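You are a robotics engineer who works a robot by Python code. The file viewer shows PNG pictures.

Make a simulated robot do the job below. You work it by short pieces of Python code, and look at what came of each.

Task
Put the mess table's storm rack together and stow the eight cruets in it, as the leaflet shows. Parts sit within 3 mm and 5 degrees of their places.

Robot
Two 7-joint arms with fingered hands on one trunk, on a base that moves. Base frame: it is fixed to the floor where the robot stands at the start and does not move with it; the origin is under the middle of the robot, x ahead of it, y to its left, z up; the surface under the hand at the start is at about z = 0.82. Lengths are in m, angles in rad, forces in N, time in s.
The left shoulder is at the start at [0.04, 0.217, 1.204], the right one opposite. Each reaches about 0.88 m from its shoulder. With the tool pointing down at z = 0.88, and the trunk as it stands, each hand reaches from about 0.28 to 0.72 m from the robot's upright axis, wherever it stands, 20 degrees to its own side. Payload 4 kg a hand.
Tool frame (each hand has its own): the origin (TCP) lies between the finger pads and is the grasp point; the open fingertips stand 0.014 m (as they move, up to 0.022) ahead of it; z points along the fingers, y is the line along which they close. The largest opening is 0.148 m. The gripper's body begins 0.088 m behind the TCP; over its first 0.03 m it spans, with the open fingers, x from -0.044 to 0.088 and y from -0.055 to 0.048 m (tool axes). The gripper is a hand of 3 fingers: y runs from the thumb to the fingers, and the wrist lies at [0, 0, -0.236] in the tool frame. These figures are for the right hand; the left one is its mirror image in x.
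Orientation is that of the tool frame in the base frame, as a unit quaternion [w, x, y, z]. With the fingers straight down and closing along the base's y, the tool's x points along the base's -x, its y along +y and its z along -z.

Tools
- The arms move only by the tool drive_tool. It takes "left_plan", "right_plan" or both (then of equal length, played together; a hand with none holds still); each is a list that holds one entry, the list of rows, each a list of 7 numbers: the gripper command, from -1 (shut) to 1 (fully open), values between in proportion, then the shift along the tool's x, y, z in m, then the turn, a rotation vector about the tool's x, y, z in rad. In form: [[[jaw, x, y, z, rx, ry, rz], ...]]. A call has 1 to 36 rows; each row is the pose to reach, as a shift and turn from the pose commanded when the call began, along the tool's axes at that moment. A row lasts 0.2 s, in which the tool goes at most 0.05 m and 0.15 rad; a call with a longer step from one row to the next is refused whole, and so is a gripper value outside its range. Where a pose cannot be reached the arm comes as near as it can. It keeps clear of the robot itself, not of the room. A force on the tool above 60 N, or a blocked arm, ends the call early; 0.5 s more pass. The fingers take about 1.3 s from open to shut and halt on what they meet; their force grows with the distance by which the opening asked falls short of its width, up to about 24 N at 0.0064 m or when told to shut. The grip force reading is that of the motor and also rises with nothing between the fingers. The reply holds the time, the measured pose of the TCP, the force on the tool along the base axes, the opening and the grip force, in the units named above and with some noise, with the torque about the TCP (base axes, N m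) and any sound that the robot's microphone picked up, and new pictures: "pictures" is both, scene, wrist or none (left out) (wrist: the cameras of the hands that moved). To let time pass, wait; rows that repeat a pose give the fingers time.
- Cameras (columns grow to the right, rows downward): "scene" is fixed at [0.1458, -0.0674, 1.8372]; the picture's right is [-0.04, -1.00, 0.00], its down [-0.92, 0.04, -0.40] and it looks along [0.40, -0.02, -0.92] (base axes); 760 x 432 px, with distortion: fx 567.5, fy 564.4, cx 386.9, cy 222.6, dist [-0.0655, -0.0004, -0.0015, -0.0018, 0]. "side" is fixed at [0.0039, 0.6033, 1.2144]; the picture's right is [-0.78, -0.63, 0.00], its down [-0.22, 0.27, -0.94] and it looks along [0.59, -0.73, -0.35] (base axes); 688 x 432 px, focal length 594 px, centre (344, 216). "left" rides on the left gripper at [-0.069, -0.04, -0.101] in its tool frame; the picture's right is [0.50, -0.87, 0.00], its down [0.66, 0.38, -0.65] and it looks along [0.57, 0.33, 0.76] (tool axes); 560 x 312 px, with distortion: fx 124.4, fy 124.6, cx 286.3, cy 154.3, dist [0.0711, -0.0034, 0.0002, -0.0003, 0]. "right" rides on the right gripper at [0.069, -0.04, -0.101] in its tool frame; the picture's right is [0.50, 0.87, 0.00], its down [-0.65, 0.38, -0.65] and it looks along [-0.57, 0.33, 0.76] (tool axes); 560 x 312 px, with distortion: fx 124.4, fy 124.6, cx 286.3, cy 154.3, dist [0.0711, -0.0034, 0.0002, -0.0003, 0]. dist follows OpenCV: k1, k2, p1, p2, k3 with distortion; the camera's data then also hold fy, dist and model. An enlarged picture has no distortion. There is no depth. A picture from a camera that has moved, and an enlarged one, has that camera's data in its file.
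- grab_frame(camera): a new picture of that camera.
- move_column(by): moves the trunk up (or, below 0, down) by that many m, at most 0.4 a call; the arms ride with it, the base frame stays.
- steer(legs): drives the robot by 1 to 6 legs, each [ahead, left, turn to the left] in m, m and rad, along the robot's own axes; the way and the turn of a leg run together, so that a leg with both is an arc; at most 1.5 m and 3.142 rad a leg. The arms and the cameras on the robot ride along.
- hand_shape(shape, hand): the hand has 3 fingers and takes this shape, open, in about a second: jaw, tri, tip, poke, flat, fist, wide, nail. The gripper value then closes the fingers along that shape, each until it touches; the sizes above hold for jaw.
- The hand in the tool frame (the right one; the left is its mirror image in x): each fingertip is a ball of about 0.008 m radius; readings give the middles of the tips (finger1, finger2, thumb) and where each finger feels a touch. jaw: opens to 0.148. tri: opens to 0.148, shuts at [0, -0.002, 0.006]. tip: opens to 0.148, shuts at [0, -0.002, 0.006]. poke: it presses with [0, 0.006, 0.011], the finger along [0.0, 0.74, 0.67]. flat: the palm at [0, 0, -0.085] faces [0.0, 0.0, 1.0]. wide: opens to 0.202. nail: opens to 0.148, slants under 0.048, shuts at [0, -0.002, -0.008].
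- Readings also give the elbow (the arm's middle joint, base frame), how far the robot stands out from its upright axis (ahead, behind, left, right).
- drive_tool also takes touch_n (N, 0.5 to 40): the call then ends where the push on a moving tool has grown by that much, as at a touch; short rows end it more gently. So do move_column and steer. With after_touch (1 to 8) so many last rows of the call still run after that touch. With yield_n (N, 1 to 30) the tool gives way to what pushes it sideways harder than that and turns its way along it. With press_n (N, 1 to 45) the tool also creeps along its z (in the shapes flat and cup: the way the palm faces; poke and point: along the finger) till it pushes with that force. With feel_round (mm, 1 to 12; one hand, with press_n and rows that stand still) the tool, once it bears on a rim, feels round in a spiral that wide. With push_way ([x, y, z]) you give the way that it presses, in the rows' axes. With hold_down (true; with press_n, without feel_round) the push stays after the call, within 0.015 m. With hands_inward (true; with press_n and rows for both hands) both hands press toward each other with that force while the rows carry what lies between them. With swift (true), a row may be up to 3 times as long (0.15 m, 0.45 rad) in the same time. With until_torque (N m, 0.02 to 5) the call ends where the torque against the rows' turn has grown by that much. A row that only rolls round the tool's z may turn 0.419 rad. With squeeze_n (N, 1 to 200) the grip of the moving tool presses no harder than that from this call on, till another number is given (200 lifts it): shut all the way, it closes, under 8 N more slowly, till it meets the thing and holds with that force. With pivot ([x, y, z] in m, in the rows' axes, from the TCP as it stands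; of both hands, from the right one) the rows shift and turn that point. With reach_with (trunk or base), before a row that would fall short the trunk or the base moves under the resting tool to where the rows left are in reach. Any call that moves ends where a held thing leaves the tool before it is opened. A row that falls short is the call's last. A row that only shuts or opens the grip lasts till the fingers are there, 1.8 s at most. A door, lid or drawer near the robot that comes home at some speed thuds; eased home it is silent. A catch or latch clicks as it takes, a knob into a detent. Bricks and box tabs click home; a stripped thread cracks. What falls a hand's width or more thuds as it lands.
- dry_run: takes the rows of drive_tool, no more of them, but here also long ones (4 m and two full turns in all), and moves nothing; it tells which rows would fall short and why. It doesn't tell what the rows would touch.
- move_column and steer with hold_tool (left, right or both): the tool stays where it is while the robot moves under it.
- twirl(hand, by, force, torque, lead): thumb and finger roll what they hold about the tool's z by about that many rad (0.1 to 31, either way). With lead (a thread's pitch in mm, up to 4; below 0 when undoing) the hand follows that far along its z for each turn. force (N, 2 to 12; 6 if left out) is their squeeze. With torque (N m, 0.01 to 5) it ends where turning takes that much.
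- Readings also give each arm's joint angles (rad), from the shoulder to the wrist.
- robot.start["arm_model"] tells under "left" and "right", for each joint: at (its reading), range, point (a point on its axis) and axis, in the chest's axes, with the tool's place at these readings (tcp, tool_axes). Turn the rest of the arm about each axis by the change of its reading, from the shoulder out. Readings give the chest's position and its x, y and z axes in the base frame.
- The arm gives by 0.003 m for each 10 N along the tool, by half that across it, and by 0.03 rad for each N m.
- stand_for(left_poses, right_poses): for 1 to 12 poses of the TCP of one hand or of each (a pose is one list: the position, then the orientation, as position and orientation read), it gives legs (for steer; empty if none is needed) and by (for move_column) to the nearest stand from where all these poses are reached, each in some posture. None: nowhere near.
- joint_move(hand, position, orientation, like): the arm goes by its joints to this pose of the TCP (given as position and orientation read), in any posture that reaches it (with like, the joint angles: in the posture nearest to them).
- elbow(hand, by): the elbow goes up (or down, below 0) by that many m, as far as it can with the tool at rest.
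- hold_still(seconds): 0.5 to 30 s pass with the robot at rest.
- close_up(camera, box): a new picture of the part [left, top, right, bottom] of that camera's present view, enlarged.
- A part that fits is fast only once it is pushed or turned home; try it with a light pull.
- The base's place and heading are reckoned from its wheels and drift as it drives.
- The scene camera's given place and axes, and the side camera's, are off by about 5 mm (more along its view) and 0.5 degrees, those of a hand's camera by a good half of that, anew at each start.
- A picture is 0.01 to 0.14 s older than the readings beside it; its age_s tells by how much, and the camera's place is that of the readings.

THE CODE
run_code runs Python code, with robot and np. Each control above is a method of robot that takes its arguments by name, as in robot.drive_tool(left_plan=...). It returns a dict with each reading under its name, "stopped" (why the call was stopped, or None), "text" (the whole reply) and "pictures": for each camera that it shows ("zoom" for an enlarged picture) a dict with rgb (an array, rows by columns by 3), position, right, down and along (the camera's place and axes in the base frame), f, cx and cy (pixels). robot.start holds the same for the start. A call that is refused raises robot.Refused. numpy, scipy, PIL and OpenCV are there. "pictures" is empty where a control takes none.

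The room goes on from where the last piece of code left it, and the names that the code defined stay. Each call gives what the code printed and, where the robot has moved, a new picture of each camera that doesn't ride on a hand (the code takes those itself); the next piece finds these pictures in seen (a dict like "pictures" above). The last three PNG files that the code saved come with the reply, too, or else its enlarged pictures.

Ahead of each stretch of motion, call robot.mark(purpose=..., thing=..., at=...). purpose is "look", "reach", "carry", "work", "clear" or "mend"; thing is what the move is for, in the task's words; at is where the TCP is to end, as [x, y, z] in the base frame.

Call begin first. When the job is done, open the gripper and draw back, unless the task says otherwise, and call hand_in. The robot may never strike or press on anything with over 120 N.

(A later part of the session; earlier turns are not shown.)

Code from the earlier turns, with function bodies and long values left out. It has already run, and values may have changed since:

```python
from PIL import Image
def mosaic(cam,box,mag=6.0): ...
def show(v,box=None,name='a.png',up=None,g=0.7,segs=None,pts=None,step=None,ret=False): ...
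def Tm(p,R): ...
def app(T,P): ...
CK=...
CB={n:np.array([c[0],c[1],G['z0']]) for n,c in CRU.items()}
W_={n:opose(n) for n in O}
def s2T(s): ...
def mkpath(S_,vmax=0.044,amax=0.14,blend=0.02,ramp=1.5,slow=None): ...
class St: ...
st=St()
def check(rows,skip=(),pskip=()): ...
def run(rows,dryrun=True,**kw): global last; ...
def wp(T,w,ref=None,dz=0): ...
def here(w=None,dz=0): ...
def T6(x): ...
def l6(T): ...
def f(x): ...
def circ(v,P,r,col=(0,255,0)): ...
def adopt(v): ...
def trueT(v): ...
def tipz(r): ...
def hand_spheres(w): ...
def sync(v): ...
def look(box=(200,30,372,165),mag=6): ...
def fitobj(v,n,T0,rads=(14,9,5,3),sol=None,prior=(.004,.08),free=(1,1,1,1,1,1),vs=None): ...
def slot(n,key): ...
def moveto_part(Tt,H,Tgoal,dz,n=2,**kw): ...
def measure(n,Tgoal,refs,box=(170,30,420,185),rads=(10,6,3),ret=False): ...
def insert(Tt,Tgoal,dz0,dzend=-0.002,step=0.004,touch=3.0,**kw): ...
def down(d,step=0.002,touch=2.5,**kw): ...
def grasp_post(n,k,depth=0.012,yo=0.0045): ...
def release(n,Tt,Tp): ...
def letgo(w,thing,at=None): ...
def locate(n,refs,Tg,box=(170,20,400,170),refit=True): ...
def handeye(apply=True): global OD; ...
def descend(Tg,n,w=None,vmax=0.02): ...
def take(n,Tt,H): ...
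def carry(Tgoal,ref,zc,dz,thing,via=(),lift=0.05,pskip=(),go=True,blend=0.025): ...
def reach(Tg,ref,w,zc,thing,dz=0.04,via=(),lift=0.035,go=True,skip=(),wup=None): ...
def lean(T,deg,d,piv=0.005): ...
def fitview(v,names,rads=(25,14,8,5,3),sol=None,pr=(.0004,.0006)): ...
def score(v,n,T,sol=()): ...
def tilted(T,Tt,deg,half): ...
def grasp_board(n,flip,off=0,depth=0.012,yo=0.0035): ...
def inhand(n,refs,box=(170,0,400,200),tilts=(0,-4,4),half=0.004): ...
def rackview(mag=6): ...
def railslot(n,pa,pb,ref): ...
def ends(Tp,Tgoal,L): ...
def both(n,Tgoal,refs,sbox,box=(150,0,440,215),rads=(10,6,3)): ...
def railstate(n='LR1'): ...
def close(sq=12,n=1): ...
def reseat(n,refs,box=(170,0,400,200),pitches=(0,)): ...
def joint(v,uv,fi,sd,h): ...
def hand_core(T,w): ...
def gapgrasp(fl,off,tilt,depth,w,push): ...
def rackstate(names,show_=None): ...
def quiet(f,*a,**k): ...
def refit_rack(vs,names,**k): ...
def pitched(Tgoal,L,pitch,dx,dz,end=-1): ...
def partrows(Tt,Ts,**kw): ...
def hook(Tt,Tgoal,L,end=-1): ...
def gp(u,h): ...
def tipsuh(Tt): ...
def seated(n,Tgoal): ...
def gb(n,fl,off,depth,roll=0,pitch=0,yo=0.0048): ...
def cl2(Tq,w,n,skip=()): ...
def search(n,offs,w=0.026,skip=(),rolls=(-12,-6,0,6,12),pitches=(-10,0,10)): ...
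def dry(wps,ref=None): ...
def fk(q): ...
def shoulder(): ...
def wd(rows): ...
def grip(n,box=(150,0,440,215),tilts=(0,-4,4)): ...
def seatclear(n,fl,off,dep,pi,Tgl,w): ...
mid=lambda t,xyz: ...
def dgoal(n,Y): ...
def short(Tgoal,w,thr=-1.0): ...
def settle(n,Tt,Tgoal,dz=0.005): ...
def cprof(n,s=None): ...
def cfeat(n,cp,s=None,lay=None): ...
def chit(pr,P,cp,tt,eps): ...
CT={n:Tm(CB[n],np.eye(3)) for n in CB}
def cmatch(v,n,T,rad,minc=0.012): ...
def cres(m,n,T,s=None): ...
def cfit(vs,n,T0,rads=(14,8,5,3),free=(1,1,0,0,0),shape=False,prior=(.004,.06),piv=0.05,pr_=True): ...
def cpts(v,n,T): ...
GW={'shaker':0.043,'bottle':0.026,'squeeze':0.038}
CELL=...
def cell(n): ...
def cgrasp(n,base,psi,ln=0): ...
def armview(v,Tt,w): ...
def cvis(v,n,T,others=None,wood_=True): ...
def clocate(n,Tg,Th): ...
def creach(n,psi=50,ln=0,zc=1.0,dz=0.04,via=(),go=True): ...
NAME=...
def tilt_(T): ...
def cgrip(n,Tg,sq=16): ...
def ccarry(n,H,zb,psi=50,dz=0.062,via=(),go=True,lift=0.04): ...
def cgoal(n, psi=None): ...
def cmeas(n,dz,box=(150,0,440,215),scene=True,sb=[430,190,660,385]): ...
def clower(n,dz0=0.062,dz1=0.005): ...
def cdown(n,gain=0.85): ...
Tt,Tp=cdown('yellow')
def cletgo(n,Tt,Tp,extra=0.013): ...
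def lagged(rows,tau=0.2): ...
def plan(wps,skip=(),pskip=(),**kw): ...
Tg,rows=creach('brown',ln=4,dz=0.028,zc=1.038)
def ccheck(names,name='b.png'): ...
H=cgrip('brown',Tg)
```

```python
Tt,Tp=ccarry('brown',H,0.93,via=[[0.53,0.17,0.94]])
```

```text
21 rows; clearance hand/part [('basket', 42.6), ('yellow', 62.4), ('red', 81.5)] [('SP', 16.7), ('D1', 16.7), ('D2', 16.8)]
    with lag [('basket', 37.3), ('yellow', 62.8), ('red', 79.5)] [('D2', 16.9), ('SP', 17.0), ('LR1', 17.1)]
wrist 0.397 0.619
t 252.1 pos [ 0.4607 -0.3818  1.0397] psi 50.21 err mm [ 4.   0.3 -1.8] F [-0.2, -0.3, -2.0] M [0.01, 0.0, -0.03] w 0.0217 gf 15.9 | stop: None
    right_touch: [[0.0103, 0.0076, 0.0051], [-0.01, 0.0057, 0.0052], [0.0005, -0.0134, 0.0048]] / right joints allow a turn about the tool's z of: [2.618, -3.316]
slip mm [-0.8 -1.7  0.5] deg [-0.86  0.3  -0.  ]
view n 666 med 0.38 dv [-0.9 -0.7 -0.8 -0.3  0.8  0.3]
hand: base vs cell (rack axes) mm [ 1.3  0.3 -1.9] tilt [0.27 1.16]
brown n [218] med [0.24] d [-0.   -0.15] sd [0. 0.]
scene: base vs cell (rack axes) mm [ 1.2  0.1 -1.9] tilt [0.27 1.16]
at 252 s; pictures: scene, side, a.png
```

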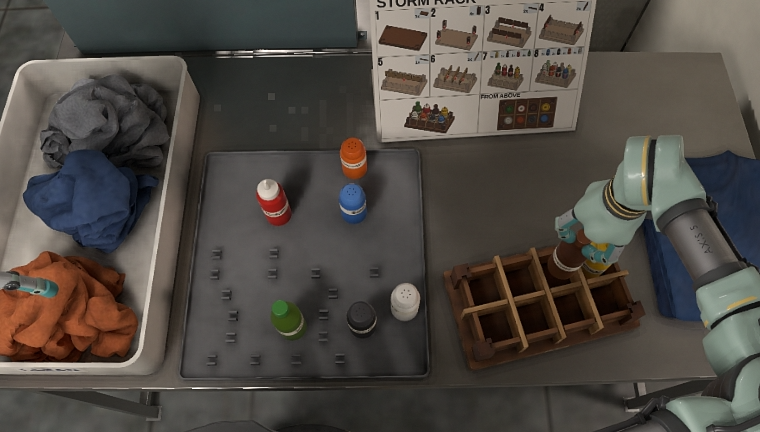

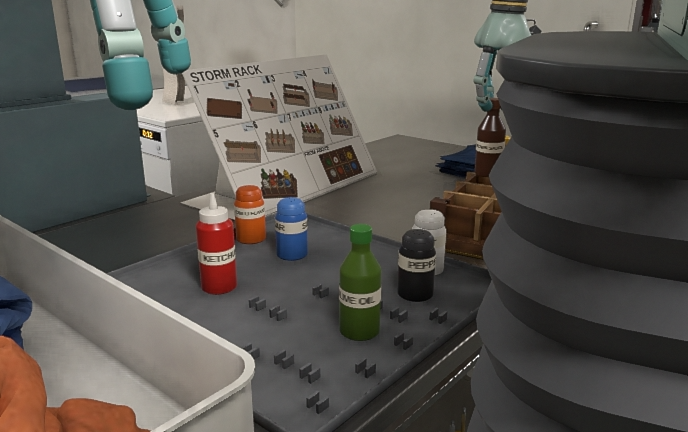

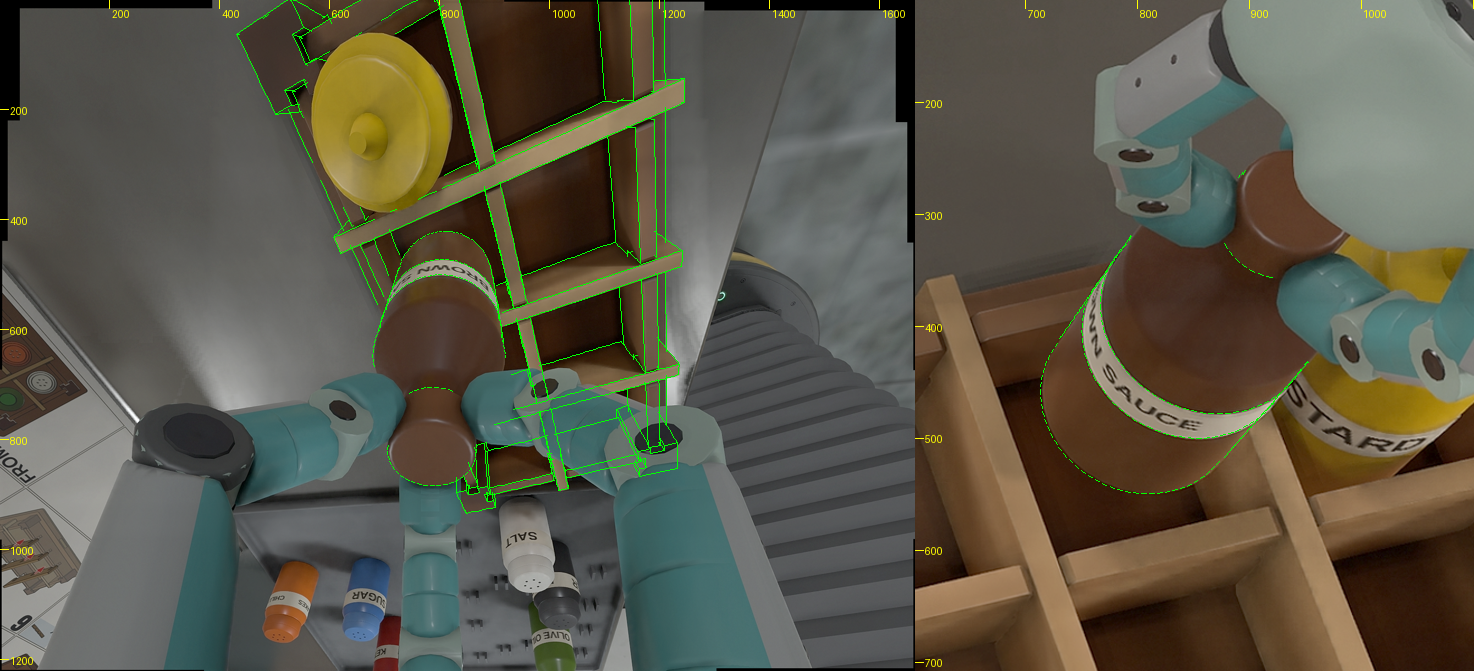

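```python
Tt,Tp=clower('brown')
```

```text
5 rows; clearance hand/part [('yellow', 28.9), ('SP', 74.0), ('D2', 76.5)] [('SP', 5.0), ('D1', 5.4), ('D2', 5.6)]
    with lag [('yellow', 29.0), ('SP', 74.2), ('D2', 76.7)] [('SP', 5.0), ('D1', 5.4), ('LR1', 5.6)]
t 253.5 pos [ 0.4581 -0.3877  0.9856] psi 50.21 err mm [ 1.3 -5.2  1.6] F [0.4, 0.1, -1.8] M [0.0, 0.03, -0.01] w 0.0217 gf 15.5 | stop: None
    right_touch: [[0.0117, 0.0062, 0.005], [-0.0102, 0.0059, 0.0057], [0.0007, -0.0129, 0.0056]] / right joints allow a turn about the tool's z of: [2.443, -3.316]
slip mm [-0.1 -0.2 -0. ] deg [-0.1   0.09 -0.  ]
view n 598 med 0.35 dv [ 0.5 -1.3 -0.8 -0.9 -0.3  1.4]
hand: base vs cell (rack axes) mm [-0.6 -2.3  0.4] tilt [0.34 0.16]
brown n [182] med [0.19] d [ 0.1  -0.01] sd [0. 0.]
scene: base vs cell (rack axes) mm [-0.5 -2.4  0.4] tilt [0.34 0.16]
at 254 s; pictures: scene, side, a.png
```

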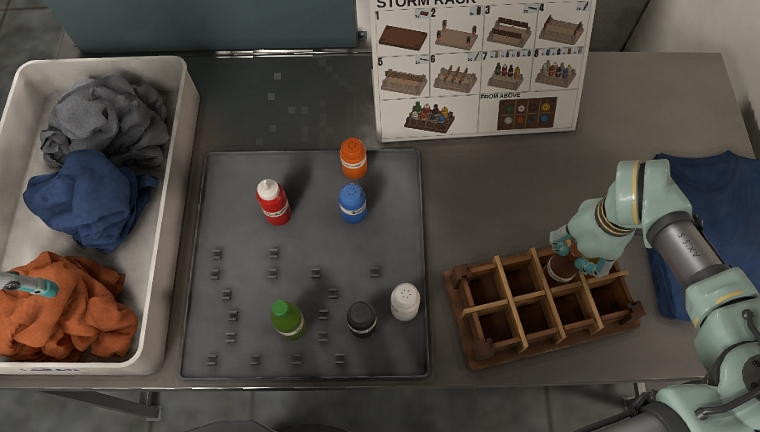

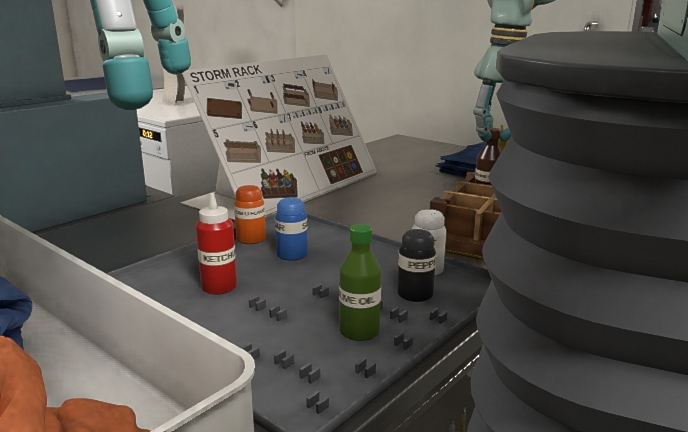

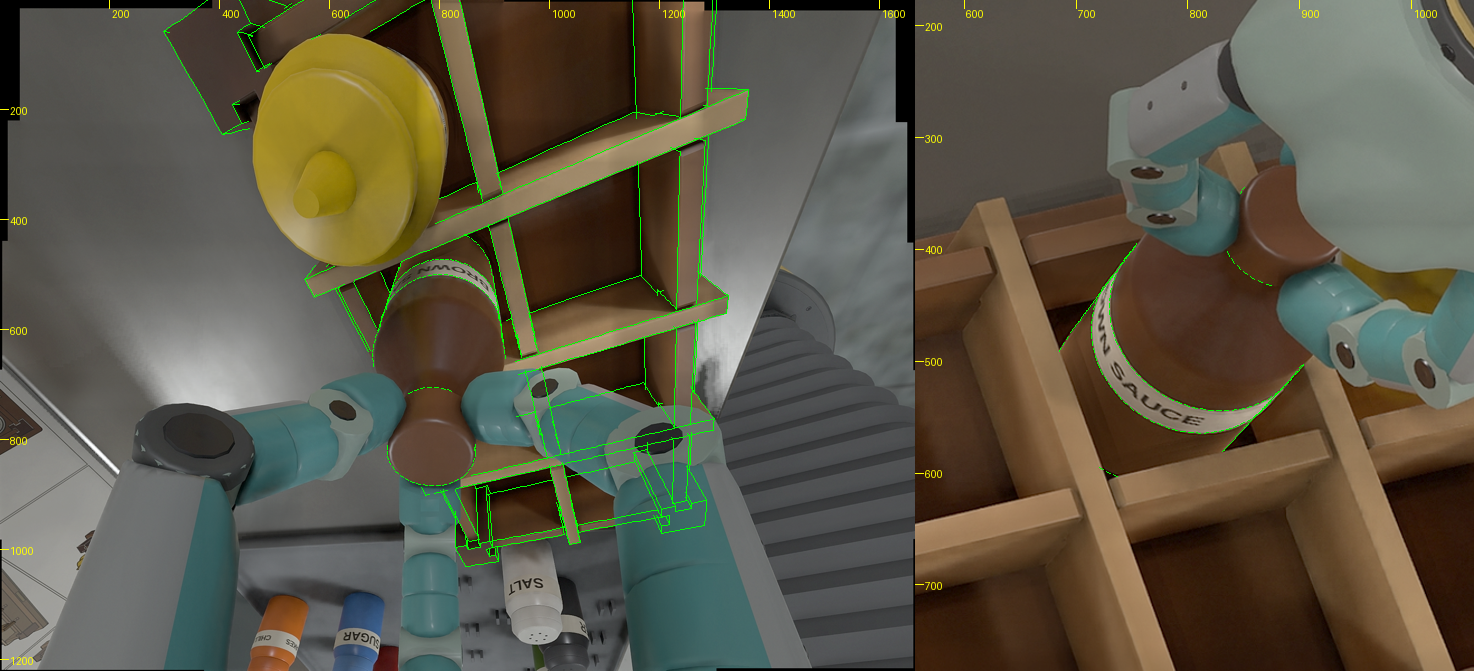

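```python
def cdown(n,gain=0.8):
    Tp=s2T(st.cmd)@st.held[1]; d=cell(n)[:3,3]+0.0002*W_['B'][:3,0]-Tp[:3,3]; d[:2]*=gain; rows=[]
    for z in (0.0035,0.002,0.0005,-0.001):
        s=here(); s[:3]+=d+[0,0,z]; rows.append(s)
    run(rows,touch_n=2.0,dryrun=False); return cmeas(n,0)
Tt,Tp=cdown('brown')
```

```text
STOPPED
t 255.2 pos [ 0.4584 -0.3859  0.9796] psi 50.10 err mm [0. 0. 0.] F [-0.4, -0.7, -1.4] M [0.02, -0.02, 0.02] w 0.0217 gf 16.3 | stop: stopped in row 4 (right hand): the force on the tool changed by as much as was asked; the commanded pose now lies on the row's line, as far along as the tool got
    right_touch: [[0.0098, 0.0066, 0.0049], [-0.0111, 0.0057, 0.006], [0.0003, -0.0128, 0.0048]] / right joints allow a turn about the tool's z of: [2.443, -3.316] / stopped in row 4 (right hand): the force on the tool changed by as much as was asked; the commanded pose now lies on the row's line, as far along as the tool got
slip mm [0.7 0.  0.1] deg [-0.   -0.28  0.  ]
view n 563 med 0.32 dv [ 0.4 -0.7 -0.7 -0.3 -0.3  1.6]
hand: base vs cell (rack axes) mm [-0.6 -0.7 -0.1] tilt [0.08 0.19]
brown n [172] med [0.21] d [0.01 0.01] sd [0. 0.]
scene: base vs cell (rack axes) mm [-0.6 -0.7 -0.1] tilt [0.08 0.19]
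at 255 s; pictures: scene, side, a.png
```

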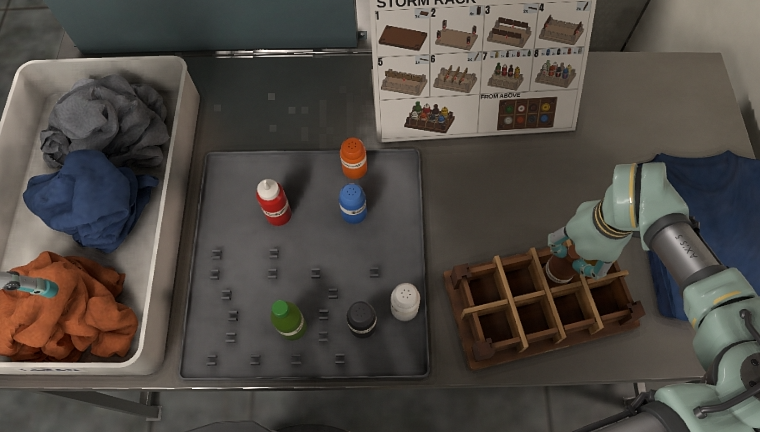

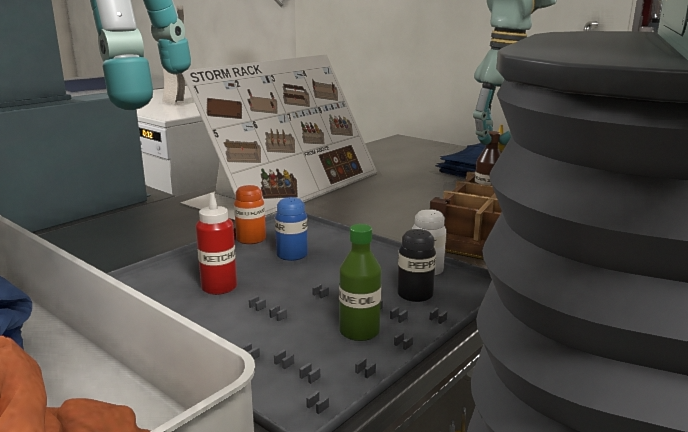

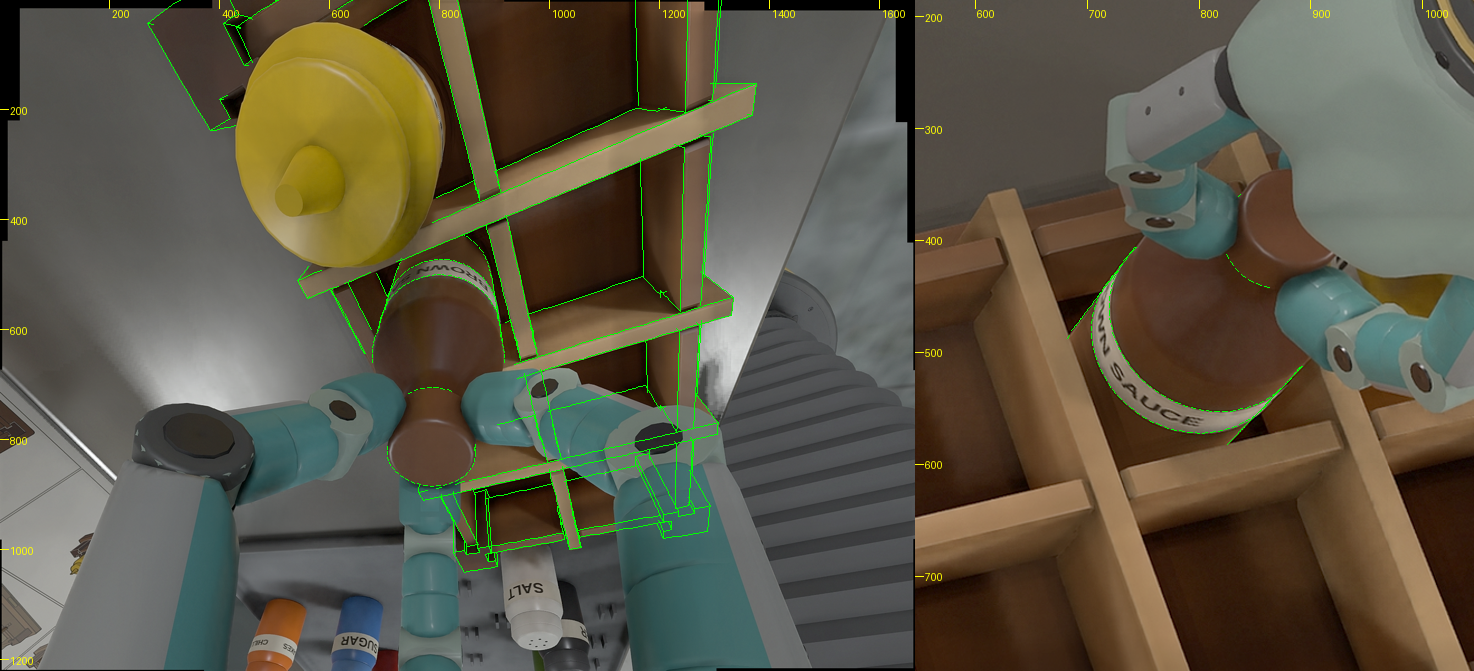

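```python
cletgo('brown',Tt,Tp)
Tg,rows=creach('red',psi=55,dz=0.03,zc=1.035)
ccheck(['yellow','brown'],None)
```

```text
t 256.4 pos [ 0.4588 -0.3854  0.9799] psi 50.21 err mm [ 2.5 -2.5  1. ] F [0.5, -0.1, -0.3] M [0.0, -0.01, -0.01] w 0.0389 gf 0.0 | stop: None
    right_mean force: [-0.21, -0.3, 0.28] / right joints allow a turn about the tool's z of: [2.443, -3.316]
[[0.0239, 0.0139, 0.0062], [-0.0242, 0.0143, 0.0059], [0.0003, -0.0273, 0.0062]]
16 rows; clearance hand/part [('brown', 5.5), ('red', 20.9), ('yellow', 26.8)] []
    with lag [('brown', 4.8), ('red', 21.2), ('yellow', 22.5)] []
wrist 0.449 0.572 [0.578]
t 260.7 pos [0.6177 0.1256 0.9737] psi 54.77 err mm [ 2.9 -2.6  4.1] F [-0.3, 0.1, 0.1] M [0.0, 0.01, -0.03] w 0.0536 gf 0.1 | stop: None
    right joints allow a turn about the tool's z of: [2.094, -4.189]
red n [319] med [0.27] d [-0.47  1.81 -0.65] sd [0.  0.  0.1]
red n [319] med [0.27] d [-1.34 -0.21 -5.34] sd [0.  0.  0.1]
tool vs hover mm [1.3 0.2 5.3] score 287
a.png origin 0 0 up 0.7
yellow vs cell mm [1.  0.6 0. ] n 249 med 0.19
brown vs cell mm [-0.5 -0.7  0. ] n 256 med 0.25
at 261 s; pictures: scene, side, a.png
```

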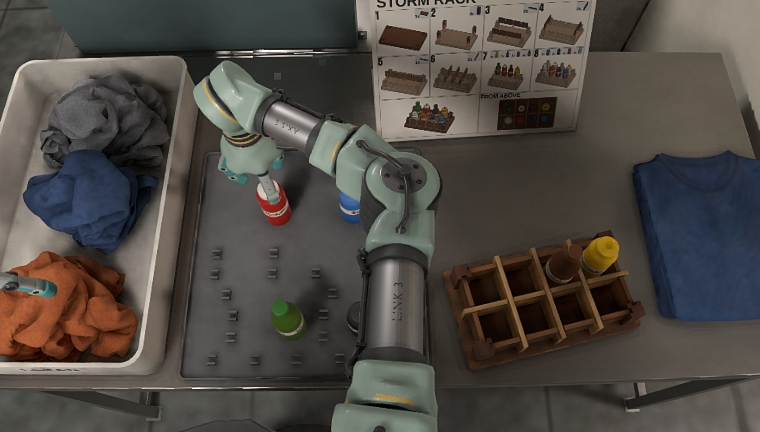

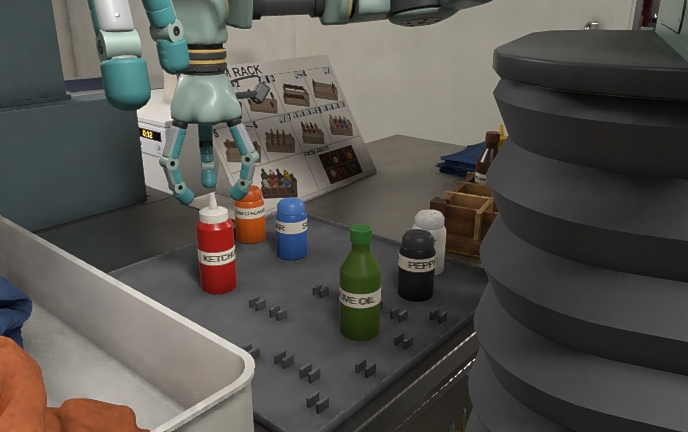

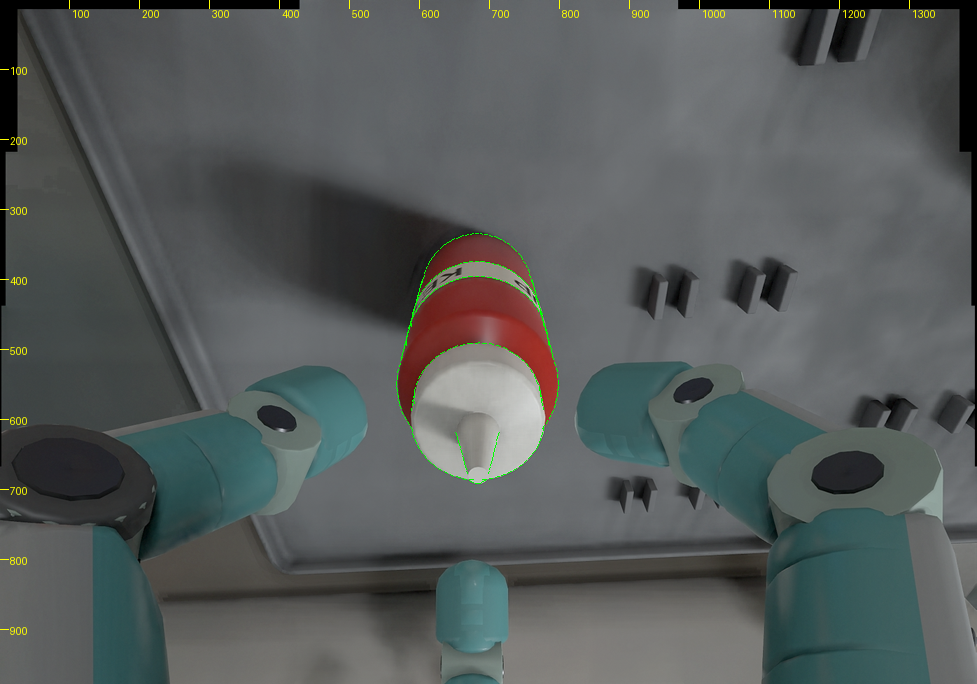

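```python
Tq=Tg.copy(); Tq[2,3]+=0.0015
H=cgrip('red',Tq)
```

```text
4 rows; clearance hand/part [('blue', 102.0), ('orange', 114.4), ('basket', 125.8)] []
    with lag [('blue', 102.0), ('orange', 114.5), ('basket', 125.9)] []
t 261.8 pos [0.6173 0.1246 0.9414] psi 55.18 err mm [ 2.5 -3.6  0.3] F [0.6, -0.8, -0.3] M [0.01, 0.0, -0.02] w 0.0536 gf 0.1 | stop: None
    right joints allow a turn about the tool's z of: [2.094, -4.189]
t 263.2 pos [0.616  0.1262 0.9405] psi 55.18 err mm [ 1.2 -2.  -0.6] F [-0.5, 0.8, -0.5] M [0.02, 0.0, -0.03] w 0.0343 gf 10.7 | stop: None
    right_mean force: [0.15, 0.09, 0.16] / right_touch: [[0.0161, 0.0097, 0.0045], [-0.0164, 0.0098, 0.0064], [-0.0014, -0.0192, 0.0049]] / right joints allow a turn about the tool's z of: [2.094, -4.189]
[[0.0216, 0.012, 0.0054], [-0.0205, 0.0117, 0.0055], [0.0002, -0.0229, 0.0043]]
red n [256] med [0.32] d [ 0.25 -0.3   1.17  7.25  0.12] sd [0.  0.1 0.1 1.1 0.6]
tilt [-0.03 -0.25] tips in cruet frame [(np.float64(0.0248), np.float64(0.111)), (np.float64(0.0239), np.float64(0.1107)), (np.float64(0.0225), np.float64(0.1121))]
a.png origin 0 0 up 0.7
at 263 s; pictures: scene, side, a.png
```

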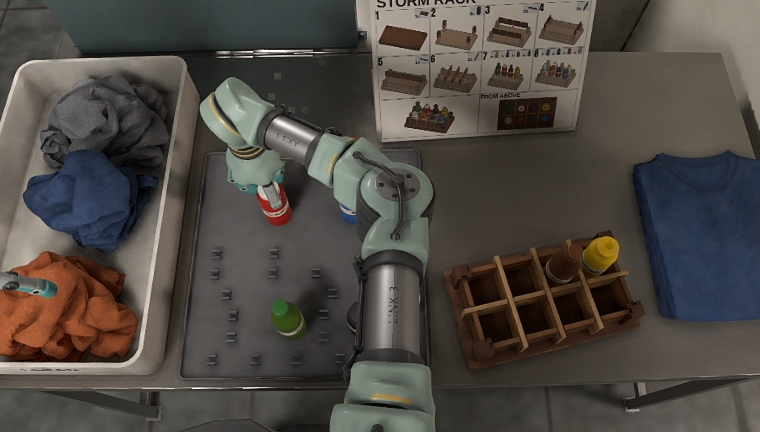

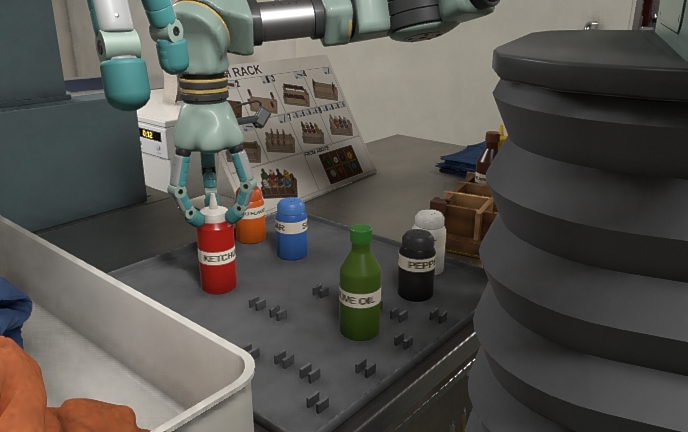

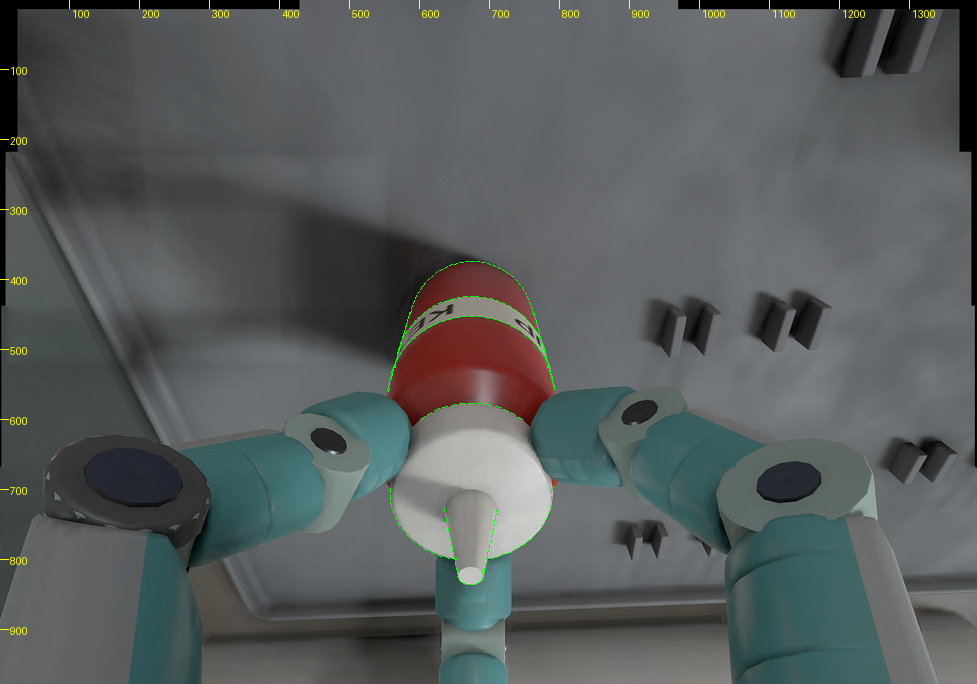

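```python
Tt,Tp=ccarry('red',H,0.937,psi=55)
```

```text
16 rows; clearance hand/part [('brown', 43.3), ('yellow', 103.7), ('blue', 108.3)] [('D3', 16.5), ('D2', 16.6), ('SP', 16.6)]
    with lag [('brown', 43.7), ('yellow', 104.1), ('blue', 106.1)] [('D3', 16.7), ('SP', 17.0), ('D2', 17.0)]
wrist 0.428 0.571
t 267.0 pos [ 0.4464 -0.3197  1.0244] psi 55.18 err mm [ 3.4 -3.7  1.1] F [-0.2, -0.4, -2.2] M [0.04, -0.02, 0.01] w 0.0337 gf 16.4 | stop: None
    right_touch: [[0.0162, 0.0083, 0.0049], [-0.0163, 0.0093, 0.0064], [0.0, -0.0197, 0.0051]] / right joints allow a turn about the tool's z of: [2.443, -3.491]
slip mm [ 0.3 -0.8 -0.1] deg [-0.3   0.03 -0.  ]
view n 448 med 0.40 dv [-0.5 -0.3 -0.8 -0.1  1.2  2.5]
hand: base vs cell (rack axes) mm [ 1.6 -3.1  0.4] tilt [0.27 0.66]
red n [170] med [0.21] d [-0.02 -0.04] sd [0. 0.]
scene: base vs cell (rack axes) mm [ 1.6 -3.2  0.4] tilt [0.27 0.66]
at 267 s; pictures: scene, side, a.png
```

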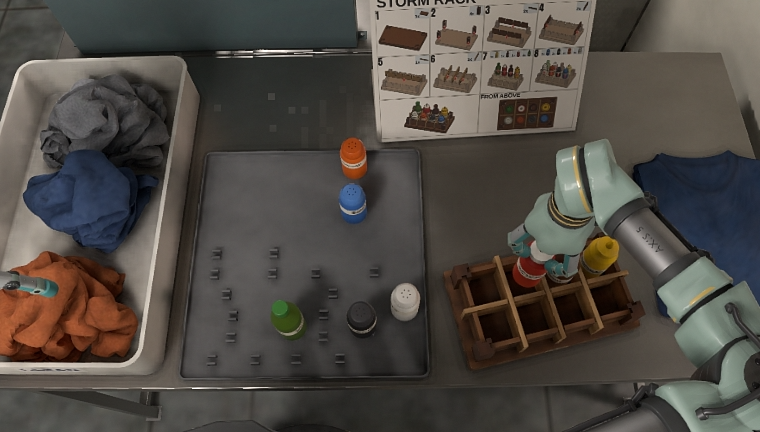

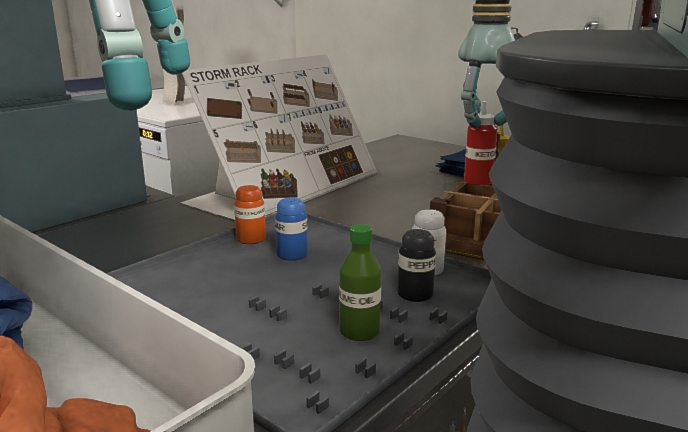

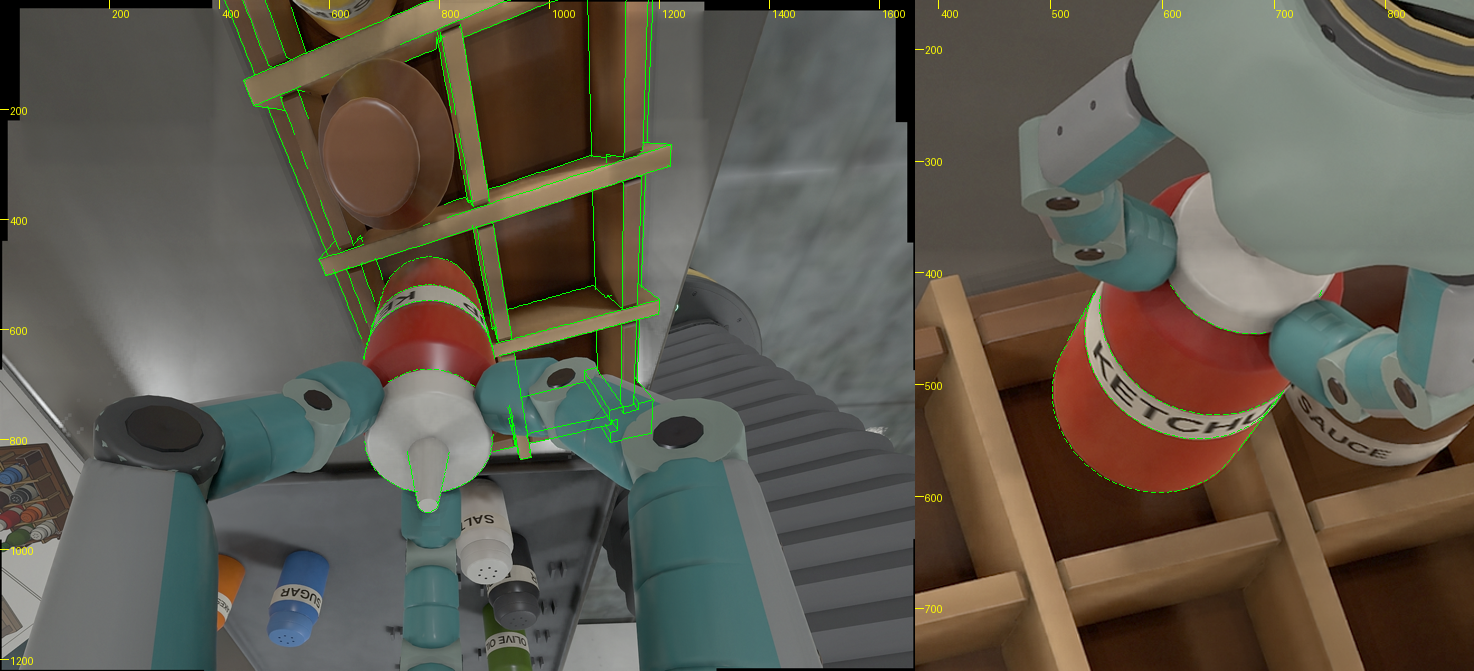

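```python
Tt,Tp=clower('red')
```

```text
5 rows; clearance hand/part [('brown', 26.5), ('D3', 57.2), ('SP', 57.4)] [('SP', 5.0), ('D3', 5.1), ('D2', 5.2)]
    with lag [('brown', 26.6), ('D3', 57.4), ('SP', 57.6)] [('D2', 4.7), ('SP', 5.1), ('D3', 5.1)]
t 269.1 pos [ 0.4437 -0.3184  0.9677] psi 55.28 err mm [ 1.1 -2.6  1.3] F [-0.2, 0.2, -2.5] M [-0.02, -0.04, 0.0] w 0.0337 gf 15.6 | stop: None
    right_touch: [[0.0161, 0.0104, 0.0052], [-0.0159, 0.0091, 0.0059], [0.0005, -0.0186, 0.0053]] / right joints allow a turn about the tool's z of: [2.269, -3.665]
slip mm [ 0.  -0.1 -0.1] deg [-0.12 -0.05 -0.  ]
view n 390 med 0.31 dv [ 0.7 -0.5 -0.8 -0.8  0.3 -0.1]
hand: base vs cell (rack axes) mm [-0.3  0.1  0.6] tilt [-0.15  0.31]
red n [130] med [0.21] d [-0.2  0. ] sd [0. 0.]
scene: base vs cell (rack axes) mm [-0.5  0.1  0.6] tilt [-0.15  0.31]
at 269 s; pictures: scene, side, a.png
```

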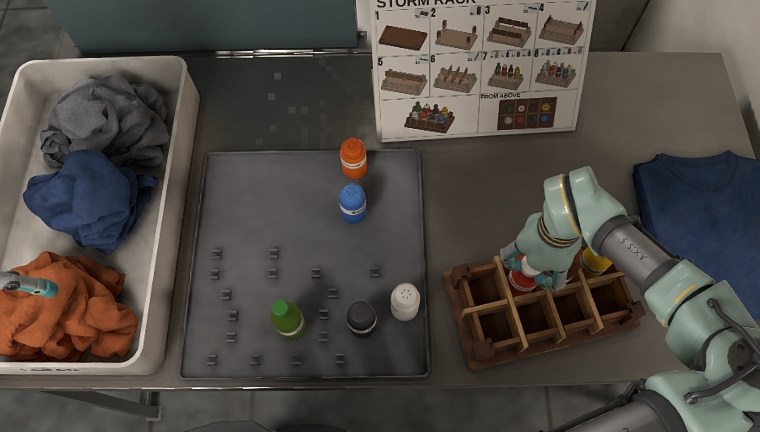

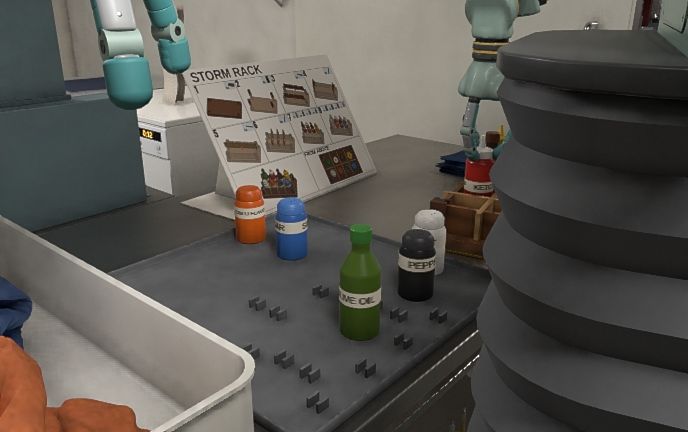

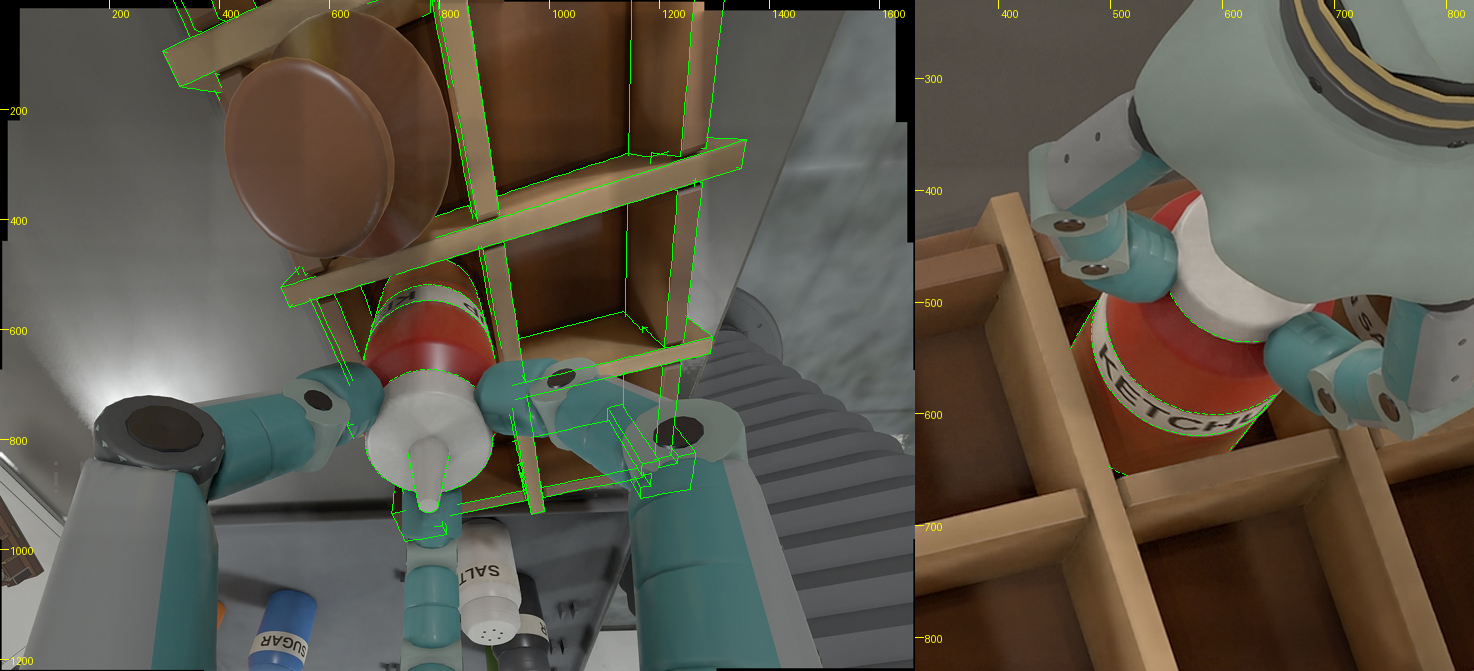

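```python
def placed_ok(n,Tp):
    d=app(np.linalg.inv(W_['B']),Tp[:3,3])-[*CELL[n],0]; return np.hypot(*d[:2])<0.0016 and abs(d[2])<0.0009 and np.abs(tilt_(Tp)).max()<1.0
Tt,Tp=cdown('red')
if placed_ok('red',Tp):
    cletgo('red',Tt,Tp)
    Tg,rows=creach('green',psi=55,dz=0.028,zc=1.036)
```

```text
STOPPED
t 270.7 pos [ 0.4461 -0.3185  0.9624] psi 55.28 err mm [0. 0. 0.] F [-0.2, -1.3, -0.4] M [0.01, 0.01, -0.01] w 0.0341 gf 16.1 | stop: stopped in row 4 (right hand): the force on the tool changed by as much as was asked; the commanded pose now lies on the row's line, as far along as the tool got
    right_touch: [[0.0162, 0.0097, 0.0047], [-0.0157, 0.0101, 0.0059], [0.0, -0.0184, 0.005]] / right joints allow a turn about the tool's z of: [2.269, -3.665] / stopped in row 4 (right hand): the force on the tool changed by as much as was asked; the commanded pose now lies on the row's line, as far along as the tool got
slip mm [-0.3 -0.1  0.2] deg [-0.15  0.1  -0.  ]
view n 383 med 0.33 dv [ 0.4 -0.3 -0.3 -0.5  0.7  1.1]
hand: base vs cell (rack axes) mm [ 0.8 -0.3  0. ] tilt [-0.06  0.48]
red n [129] med [0.16] d [-0.23  0.06] sd [0. 0.]
scene: base vs cell (rack axes) mm [ 0.6 -0.2  0. ] tilt [-0.06  0.48]
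t 271.9 pos [ 0.4443 -0.318   0.9624] psi 55.28 err mm [ 0.7 -2.7  1.1] F [-0.3, -0.3, -0.3] M [-0.01, -0.02, -0.03] w 0.0517 gf 0.0 | stop: None
    right_mean force: [-0.26, -0.15, 0.19] / right joints allow a turn about the tool's z of: [2.269, -3.665]
[[0.0293, 0.0166, 0.0066], [-0.0287, 0.0173, 0.0058], [-0.0009, -0.0337, 0.0062]]
13 rows; clearance hand/part [('red', 6.5), ('green', 17.1), ('brown', 26.7)] []
    with lag [('red', 5.8), ('green', 17.2), ('brown', 26.2)] []
wrist 0.324 0.451 [0.36]
t 275.2 pos [0.3917 0.0934 0.989 ] psi 55.03 err mm [ 3.2 -1.7  2.4] F [-0.5, -0.5, 0.1] M [0.01, 0.02, 0.01] w 0.0435 gf 0.2 | stop: None
    right joints allow a turn about the tool's z of: [1.571, -5.236]
green n [284] med [0.43] d [ 0.83  0.92 -0.76] sd [0.  0.1 0.2]
green n [284] med [0.42] d [-0.52 -1.11 -3.  ] sd [0.  0.1 0.2]
tool vs hover mm [0.5 1.1 3. ] score 228
a.png origin 0 0 up 0.7
at 275 s; pictures: scene, side, a.png
```

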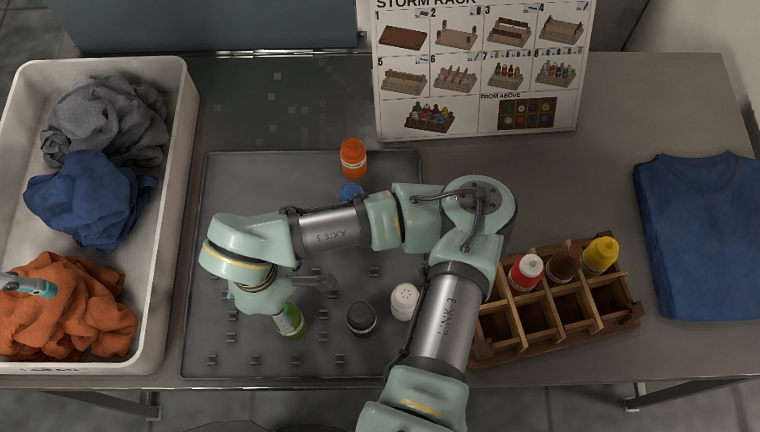

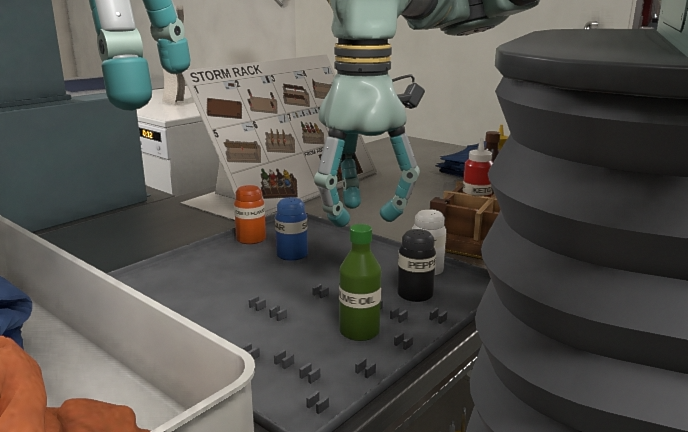

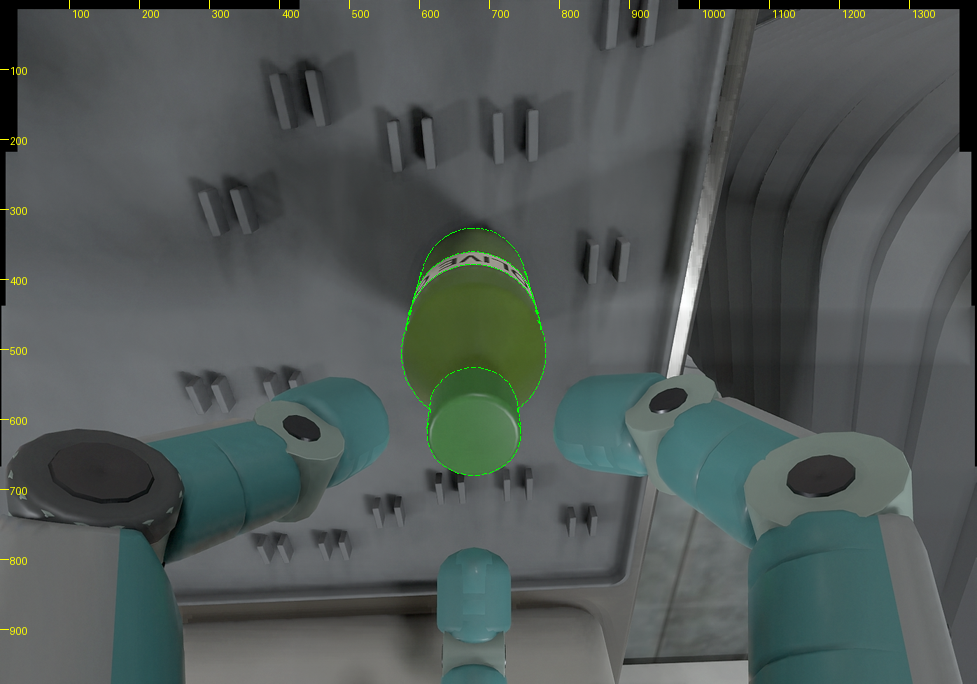

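```python
ccheck(['yellow','brown','red'],None)
H=cgrip('green',Tg)
rows=ccarry('green',H,0.94,psi=55,go=False)
```

```text
yellow vs cell mm [1.  0.6 0. ] n 249 med 0.20
brown vs cell mm [-0.5 -0.7  0. ] n 243 med 0.26
red vs cell mm [0.9 0.2 0. ] n 6 med 0.25
3 rows; clearance hand/part [('black', 90.3), ('white', 159.2), ('basket', 170.7)] []
    with lag [('black', 90.4), ('white', 159.3), ('basket', 170.7)] []
t 276.9 pos [0.3905 0.0921 0.9585] psi 54.51 err mm [ 2.  -3.  -0.1] F [0.3, 0.2, -0.3] M [0.02, -0.02, 0.03] w 0.0435 gf 0.0 | stop: None
    right joints allow a turn about the tool's z of: [1.571, -5.411]
t 278.5 pos [0.3898 0.0921 0.9572] psi 54.51 err mm [ 1.3 -3.  -1.4] F [-0.8, -0.1, 0.3] M [0.02, 0.0, 0.0] w 0.0218 gf 11.2 | stop: None
    right_mean force: [-0.09, 0.36, 0.25] / right_touch: [[0.0105, 0.0068, 0.0065], [-0.0109, 0.0055, 0.0061], [-0.0002, -0.0132, 0.0068]] / right joints allow a turn about the tool's z of: [1.571, -5.411]
[[0.0156, 0.0085, 0.005], [-0.0153, 0.0088, 0.0062], [0.0006, -0.0191, 0.005]]
green n [234] med [0.35] d [ 0.45 -0.4   1.1  10.02 -0.88] sd [0.1 0.1 0.2 1.4 0.8]
tilt [ 0.05 -0.61] tips in cruet frame [(np.float64(0.018), np.float64(0.129)), (np.float64(0.018), np.float64(0.1275)), (np.float64(0.0185), np.float64(0.129))]
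a.png origin 0 0 up 0.7
13 rows; clearance hand/part [('red', 62.3), ('black', 98.2), ('brown', 111.8)] [('P2', 11.6), ('E2', 16.5), ('SP', 16.6)]
    with lag [('red', 62.6), ('black', 94.7), ('brown', 112.0)] [('P2', 11.7), ('E2', 16.6), ('SP', 16.8)]
wrist 0.319 0.396
at 279 s; pictures: scene, side, a.png
```

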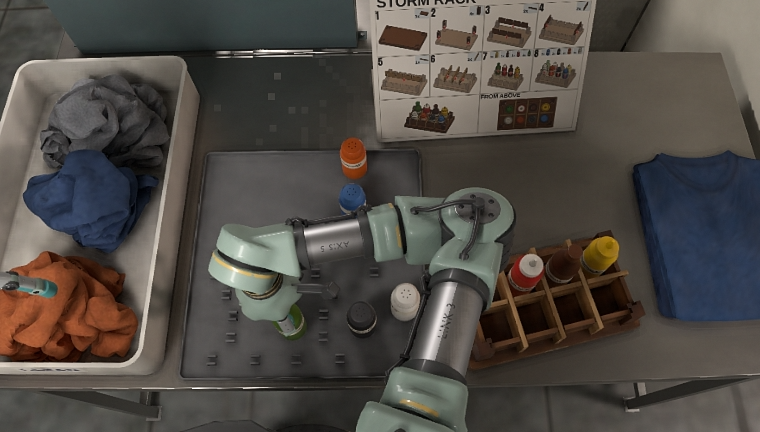

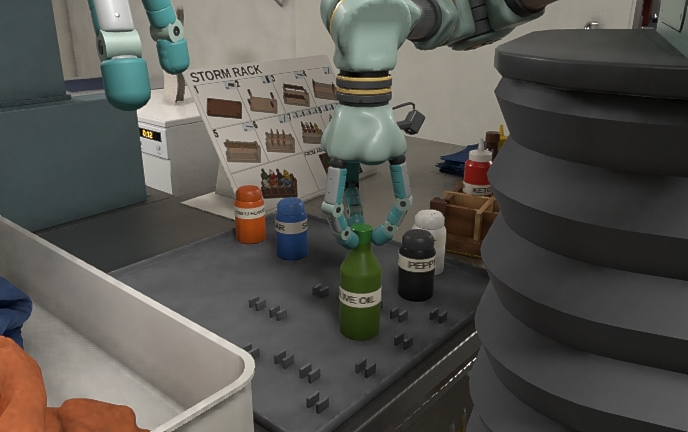

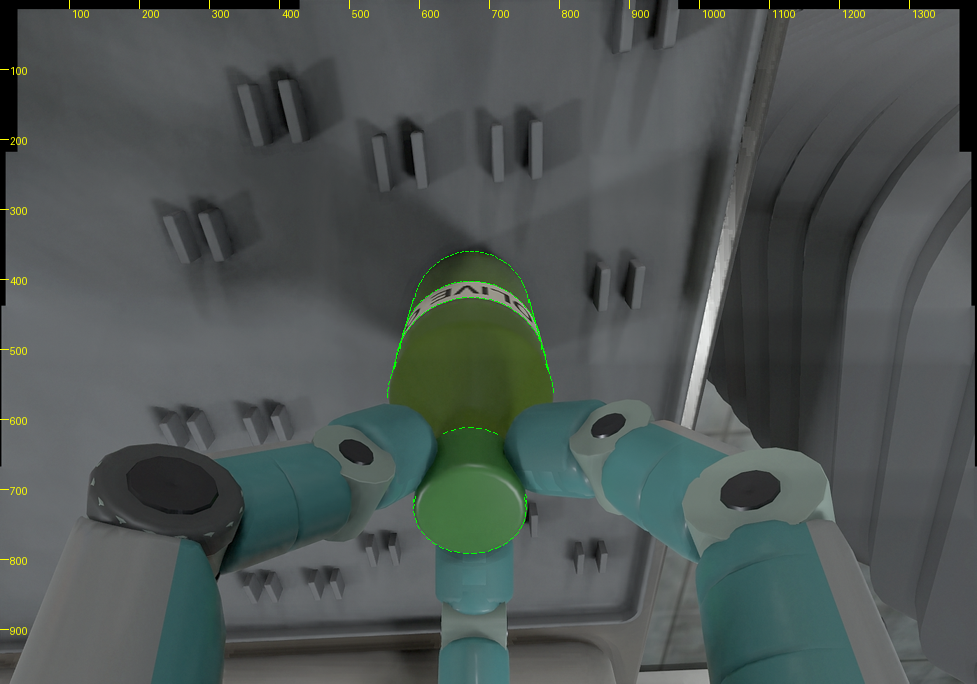

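```python
Tt,Tp=ccarry('green',H,0.94,psi=55)
```

```text
13 rows; clearance hand/part [('red', 62.3), ('black', 98.2), ('brown', 111.8)] [('P2', 11.6), ('E2', 16.5), ('SP', 16.6)]
    with lag [('red', 62.6), ('black', 94.7), ('brown', 112.0)] [('P2', 11.7), ('E2', 16.6), ('SP', 16.8)]
wrist 0.319 0.396
t 282.3 pos [ 0.4281 -0.2524  1.0376] psi 54.51 err mm [-1.7 -3.2 -3.2] F [-0.2, 1.3, -1.9] M [-0.02, 0.0, -0.04] w 0.0211 gf 15.9 | stop: None
    right_touch: [[0.0113, 0.005, 0.0059], [-0.0105, 0.006, 0.0059], [-0.0006, -0.0131, 0.0057]] / right joints allow a turn about the tool's z of: [2.094, -3.665]
slip mm [-0.4  0.3 -0.1] deg [0.19 0.31 0.  ]
view n 478 med 0.38 dv [-0.5 -0.4 -0.  -0.3  1.2  0.1]
hand: base vs cell (rack axes) mm [-3.6  1.4 -3.5] tilt [ 0.24 -0.37]
green n [190] med [0.2] d [ 0.06 -0.19] sd [0. 0.]
scene: base vs cell (rack axes) mm [-3.5  1.2 -3.5] tilt [ 0.24 -0.37]
at 282 s; pictures: scene, side, a.png
```

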